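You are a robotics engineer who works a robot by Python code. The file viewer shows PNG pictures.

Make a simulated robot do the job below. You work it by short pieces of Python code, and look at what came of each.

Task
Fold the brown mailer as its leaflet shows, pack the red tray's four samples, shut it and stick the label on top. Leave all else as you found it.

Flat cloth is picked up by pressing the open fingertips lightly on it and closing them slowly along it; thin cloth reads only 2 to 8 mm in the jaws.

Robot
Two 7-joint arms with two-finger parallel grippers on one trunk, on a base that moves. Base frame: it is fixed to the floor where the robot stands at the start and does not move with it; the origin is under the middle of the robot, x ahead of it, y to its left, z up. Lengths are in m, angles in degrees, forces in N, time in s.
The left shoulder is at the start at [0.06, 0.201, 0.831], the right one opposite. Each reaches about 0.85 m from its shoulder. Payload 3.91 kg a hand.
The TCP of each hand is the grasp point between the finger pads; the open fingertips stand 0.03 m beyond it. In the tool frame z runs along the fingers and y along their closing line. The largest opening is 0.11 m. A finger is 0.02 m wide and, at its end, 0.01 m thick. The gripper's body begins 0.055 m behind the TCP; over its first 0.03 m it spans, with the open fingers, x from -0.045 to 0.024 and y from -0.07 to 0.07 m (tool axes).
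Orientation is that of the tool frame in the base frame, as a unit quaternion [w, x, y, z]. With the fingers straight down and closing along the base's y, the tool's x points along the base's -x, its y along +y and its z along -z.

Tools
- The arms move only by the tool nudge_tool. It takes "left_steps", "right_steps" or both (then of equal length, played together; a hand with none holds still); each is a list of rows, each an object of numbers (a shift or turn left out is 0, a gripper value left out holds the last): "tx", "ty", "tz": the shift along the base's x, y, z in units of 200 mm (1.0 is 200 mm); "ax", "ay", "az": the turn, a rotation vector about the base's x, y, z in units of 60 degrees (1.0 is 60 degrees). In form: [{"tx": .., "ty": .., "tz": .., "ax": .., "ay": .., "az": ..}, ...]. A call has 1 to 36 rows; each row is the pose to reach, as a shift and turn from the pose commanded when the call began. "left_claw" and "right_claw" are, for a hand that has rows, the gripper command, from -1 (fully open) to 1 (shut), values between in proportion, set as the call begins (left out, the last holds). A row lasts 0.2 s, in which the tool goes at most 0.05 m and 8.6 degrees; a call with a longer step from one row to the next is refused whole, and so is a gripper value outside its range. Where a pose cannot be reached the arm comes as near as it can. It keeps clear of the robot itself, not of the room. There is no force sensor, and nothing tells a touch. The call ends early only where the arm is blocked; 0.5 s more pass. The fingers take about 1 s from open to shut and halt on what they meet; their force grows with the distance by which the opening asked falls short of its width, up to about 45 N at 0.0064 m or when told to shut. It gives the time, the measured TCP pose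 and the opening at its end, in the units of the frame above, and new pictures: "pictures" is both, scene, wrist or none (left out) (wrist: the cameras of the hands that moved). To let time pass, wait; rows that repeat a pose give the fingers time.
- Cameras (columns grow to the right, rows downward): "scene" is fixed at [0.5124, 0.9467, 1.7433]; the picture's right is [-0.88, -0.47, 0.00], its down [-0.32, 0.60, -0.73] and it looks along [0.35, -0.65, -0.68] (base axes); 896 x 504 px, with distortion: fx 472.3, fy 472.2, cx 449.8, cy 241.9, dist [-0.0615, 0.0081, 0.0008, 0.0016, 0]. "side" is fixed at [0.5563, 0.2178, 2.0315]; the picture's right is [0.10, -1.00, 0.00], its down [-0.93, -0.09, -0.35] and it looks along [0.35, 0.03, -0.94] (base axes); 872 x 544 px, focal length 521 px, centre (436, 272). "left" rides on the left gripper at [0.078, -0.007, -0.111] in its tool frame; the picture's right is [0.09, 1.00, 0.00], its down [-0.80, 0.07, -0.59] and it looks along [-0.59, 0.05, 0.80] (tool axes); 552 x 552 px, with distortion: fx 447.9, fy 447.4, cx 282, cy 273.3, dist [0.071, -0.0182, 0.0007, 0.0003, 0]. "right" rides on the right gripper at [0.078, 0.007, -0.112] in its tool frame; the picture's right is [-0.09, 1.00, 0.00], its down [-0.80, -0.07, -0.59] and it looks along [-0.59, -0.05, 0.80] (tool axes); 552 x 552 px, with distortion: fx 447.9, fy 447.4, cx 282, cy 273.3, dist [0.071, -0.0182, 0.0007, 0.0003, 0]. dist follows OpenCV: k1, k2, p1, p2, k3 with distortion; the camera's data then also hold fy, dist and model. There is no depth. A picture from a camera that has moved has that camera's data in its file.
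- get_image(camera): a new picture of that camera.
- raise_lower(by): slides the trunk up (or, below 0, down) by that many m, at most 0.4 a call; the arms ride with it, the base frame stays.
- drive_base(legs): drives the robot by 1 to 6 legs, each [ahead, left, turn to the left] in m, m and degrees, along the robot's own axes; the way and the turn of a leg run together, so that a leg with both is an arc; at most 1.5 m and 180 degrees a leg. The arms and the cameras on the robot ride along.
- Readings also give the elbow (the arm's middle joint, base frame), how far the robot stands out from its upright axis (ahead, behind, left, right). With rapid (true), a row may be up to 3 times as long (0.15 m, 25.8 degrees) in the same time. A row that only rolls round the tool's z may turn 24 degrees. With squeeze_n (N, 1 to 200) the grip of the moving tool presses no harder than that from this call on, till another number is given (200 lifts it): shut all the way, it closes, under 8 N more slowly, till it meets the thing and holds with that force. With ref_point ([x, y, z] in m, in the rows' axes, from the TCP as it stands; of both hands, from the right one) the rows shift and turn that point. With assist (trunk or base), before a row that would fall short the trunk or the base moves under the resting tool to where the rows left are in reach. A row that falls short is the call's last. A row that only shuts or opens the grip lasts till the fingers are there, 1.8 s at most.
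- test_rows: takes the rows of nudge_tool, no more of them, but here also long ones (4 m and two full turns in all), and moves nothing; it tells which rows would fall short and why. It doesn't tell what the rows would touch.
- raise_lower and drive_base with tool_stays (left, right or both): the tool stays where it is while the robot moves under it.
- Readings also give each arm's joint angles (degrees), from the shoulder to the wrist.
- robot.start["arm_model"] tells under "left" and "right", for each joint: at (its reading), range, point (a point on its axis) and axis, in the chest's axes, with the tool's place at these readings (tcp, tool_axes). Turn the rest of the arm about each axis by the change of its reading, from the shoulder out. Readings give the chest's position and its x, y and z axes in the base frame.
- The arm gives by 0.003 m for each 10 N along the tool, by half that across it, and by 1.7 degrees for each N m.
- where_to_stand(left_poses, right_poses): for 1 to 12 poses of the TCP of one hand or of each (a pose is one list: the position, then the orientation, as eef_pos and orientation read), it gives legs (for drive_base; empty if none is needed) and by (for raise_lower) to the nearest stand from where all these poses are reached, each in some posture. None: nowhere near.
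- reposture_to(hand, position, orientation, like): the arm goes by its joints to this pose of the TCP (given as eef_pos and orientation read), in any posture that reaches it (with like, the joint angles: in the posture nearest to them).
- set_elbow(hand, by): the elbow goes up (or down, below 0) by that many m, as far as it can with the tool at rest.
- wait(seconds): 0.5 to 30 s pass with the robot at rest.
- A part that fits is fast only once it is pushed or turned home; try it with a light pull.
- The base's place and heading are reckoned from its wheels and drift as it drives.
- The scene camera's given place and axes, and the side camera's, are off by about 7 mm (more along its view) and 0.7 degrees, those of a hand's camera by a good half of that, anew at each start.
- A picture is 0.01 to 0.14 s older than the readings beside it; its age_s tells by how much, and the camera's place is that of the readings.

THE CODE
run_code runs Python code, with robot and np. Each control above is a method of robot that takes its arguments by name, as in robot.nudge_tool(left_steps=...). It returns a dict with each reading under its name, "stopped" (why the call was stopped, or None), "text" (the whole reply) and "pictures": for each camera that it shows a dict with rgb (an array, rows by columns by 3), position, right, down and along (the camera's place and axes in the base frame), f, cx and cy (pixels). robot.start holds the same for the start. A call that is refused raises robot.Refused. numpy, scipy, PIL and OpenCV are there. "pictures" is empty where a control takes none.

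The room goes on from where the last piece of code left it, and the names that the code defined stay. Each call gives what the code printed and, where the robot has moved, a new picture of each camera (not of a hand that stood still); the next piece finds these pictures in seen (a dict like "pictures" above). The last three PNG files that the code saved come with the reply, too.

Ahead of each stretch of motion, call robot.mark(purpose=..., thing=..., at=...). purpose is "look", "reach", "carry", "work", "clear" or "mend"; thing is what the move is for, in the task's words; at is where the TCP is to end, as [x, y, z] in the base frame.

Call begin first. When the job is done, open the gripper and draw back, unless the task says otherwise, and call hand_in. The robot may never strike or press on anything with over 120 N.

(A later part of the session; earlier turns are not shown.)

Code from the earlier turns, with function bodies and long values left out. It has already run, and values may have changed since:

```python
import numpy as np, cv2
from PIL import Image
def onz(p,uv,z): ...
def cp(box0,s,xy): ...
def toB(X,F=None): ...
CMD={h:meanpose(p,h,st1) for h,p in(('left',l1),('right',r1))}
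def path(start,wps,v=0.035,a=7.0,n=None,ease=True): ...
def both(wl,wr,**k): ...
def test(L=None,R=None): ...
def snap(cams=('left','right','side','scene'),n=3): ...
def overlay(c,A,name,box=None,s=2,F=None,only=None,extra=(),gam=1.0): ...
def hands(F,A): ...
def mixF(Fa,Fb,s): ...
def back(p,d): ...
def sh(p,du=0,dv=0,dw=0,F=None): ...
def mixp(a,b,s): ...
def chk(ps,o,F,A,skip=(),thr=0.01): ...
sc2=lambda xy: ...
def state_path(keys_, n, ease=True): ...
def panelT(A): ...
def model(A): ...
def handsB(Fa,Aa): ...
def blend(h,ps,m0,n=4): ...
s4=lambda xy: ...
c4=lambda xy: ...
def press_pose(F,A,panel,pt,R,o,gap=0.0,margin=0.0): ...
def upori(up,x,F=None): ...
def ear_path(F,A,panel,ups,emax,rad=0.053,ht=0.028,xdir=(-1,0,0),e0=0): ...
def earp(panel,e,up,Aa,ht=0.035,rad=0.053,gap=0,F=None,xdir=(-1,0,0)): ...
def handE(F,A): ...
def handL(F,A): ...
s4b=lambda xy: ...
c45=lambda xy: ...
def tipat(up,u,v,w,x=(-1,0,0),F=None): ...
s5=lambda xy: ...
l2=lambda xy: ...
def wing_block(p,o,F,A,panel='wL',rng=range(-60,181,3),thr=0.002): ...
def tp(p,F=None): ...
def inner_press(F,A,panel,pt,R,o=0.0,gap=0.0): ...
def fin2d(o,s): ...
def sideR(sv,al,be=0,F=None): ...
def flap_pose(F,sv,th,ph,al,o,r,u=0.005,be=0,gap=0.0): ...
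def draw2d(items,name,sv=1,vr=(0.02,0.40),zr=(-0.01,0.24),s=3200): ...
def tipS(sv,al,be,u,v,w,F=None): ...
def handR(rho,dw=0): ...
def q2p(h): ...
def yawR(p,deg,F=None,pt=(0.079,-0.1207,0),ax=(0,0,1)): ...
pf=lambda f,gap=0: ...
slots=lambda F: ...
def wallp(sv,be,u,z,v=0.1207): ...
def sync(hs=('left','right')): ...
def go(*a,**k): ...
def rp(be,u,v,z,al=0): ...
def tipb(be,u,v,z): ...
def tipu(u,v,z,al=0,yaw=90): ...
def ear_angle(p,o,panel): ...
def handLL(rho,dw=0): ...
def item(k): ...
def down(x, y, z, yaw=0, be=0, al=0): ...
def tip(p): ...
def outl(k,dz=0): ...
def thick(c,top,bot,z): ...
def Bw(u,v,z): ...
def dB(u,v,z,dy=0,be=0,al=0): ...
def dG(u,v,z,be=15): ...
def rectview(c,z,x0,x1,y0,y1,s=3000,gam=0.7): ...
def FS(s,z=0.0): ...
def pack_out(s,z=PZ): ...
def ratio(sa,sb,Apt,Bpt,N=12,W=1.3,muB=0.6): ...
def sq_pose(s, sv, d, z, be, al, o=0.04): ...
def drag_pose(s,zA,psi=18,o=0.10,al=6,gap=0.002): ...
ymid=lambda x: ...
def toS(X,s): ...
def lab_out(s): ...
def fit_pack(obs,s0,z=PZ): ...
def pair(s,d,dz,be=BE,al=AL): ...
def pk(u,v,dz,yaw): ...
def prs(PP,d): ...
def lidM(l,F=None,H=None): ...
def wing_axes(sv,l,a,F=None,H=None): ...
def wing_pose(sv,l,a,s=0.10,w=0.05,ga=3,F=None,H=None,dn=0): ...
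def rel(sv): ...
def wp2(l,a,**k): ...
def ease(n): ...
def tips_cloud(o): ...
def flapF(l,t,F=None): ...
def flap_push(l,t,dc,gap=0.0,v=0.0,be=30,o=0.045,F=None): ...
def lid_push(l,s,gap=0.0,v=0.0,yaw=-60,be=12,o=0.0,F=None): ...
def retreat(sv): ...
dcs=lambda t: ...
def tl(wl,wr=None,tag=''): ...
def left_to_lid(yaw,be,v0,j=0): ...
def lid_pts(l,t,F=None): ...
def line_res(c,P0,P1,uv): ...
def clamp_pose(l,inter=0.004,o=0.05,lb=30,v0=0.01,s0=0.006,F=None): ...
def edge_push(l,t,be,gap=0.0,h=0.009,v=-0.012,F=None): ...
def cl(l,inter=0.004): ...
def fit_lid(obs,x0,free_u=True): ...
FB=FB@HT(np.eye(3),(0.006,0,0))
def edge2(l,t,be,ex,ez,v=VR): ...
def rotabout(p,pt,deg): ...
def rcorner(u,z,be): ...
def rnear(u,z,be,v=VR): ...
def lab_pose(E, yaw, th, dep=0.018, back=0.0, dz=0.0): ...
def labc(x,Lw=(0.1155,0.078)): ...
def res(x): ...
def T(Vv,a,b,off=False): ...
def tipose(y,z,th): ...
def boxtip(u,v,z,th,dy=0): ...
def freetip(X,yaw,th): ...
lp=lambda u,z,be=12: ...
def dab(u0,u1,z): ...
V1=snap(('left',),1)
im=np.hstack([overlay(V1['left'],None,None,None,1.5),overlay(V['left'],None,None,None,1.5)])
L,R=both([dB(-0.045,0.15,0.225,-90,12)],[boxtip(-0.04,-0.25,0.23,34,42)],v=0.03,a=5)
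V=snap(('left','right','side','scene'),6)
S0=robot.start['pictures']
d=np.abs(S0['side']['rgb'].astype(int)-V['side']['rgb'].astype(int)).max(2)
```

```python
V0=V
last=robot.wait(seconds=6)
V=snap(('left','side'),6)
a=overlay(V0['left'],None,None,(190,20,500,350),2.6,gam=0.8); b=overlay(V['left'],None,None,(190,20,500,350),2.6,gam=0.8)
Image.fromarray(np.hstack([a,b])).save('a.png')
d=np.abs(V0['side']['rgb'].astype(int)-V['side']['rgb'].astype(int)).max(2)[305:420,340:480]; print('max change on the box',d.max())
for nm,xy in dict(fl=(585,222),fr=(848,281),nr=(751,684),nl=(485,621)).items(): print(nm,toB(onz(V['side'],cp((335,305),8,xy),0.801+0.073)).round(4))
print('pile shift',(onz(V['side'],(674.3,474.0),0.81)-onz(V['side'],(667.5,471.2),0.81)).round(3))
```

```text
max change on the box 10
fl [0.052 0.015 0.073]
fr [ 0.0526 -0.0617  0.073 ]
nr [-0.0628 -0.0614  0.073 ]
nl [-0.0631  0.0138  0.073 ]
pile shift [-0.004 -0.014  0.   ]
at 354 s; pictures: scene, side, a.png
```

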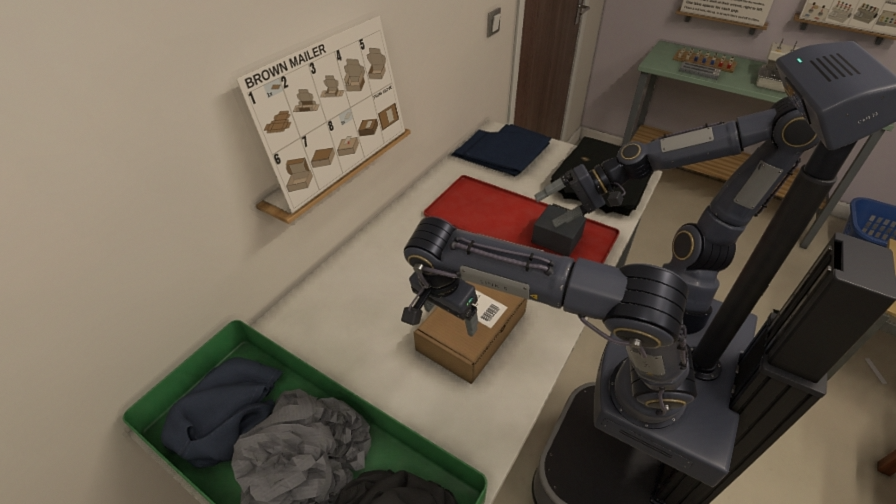

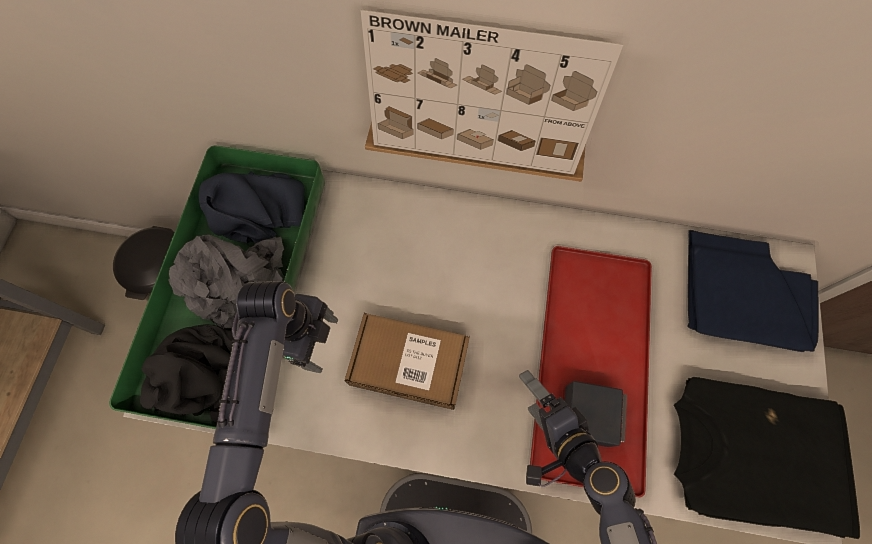

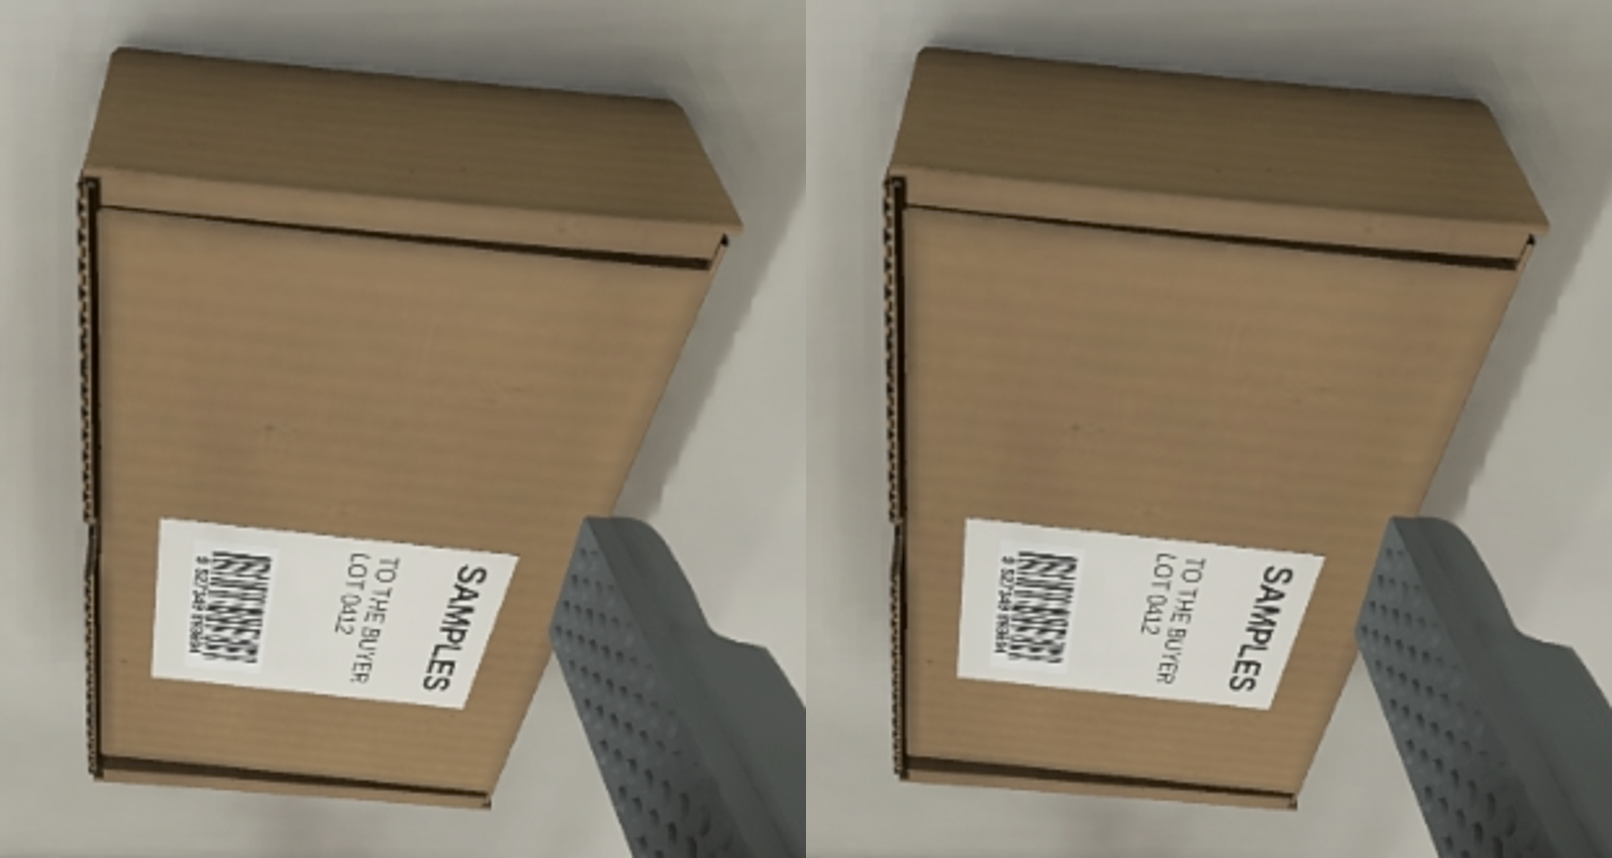

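Request:
hand_in()

```text
Handed in.
```

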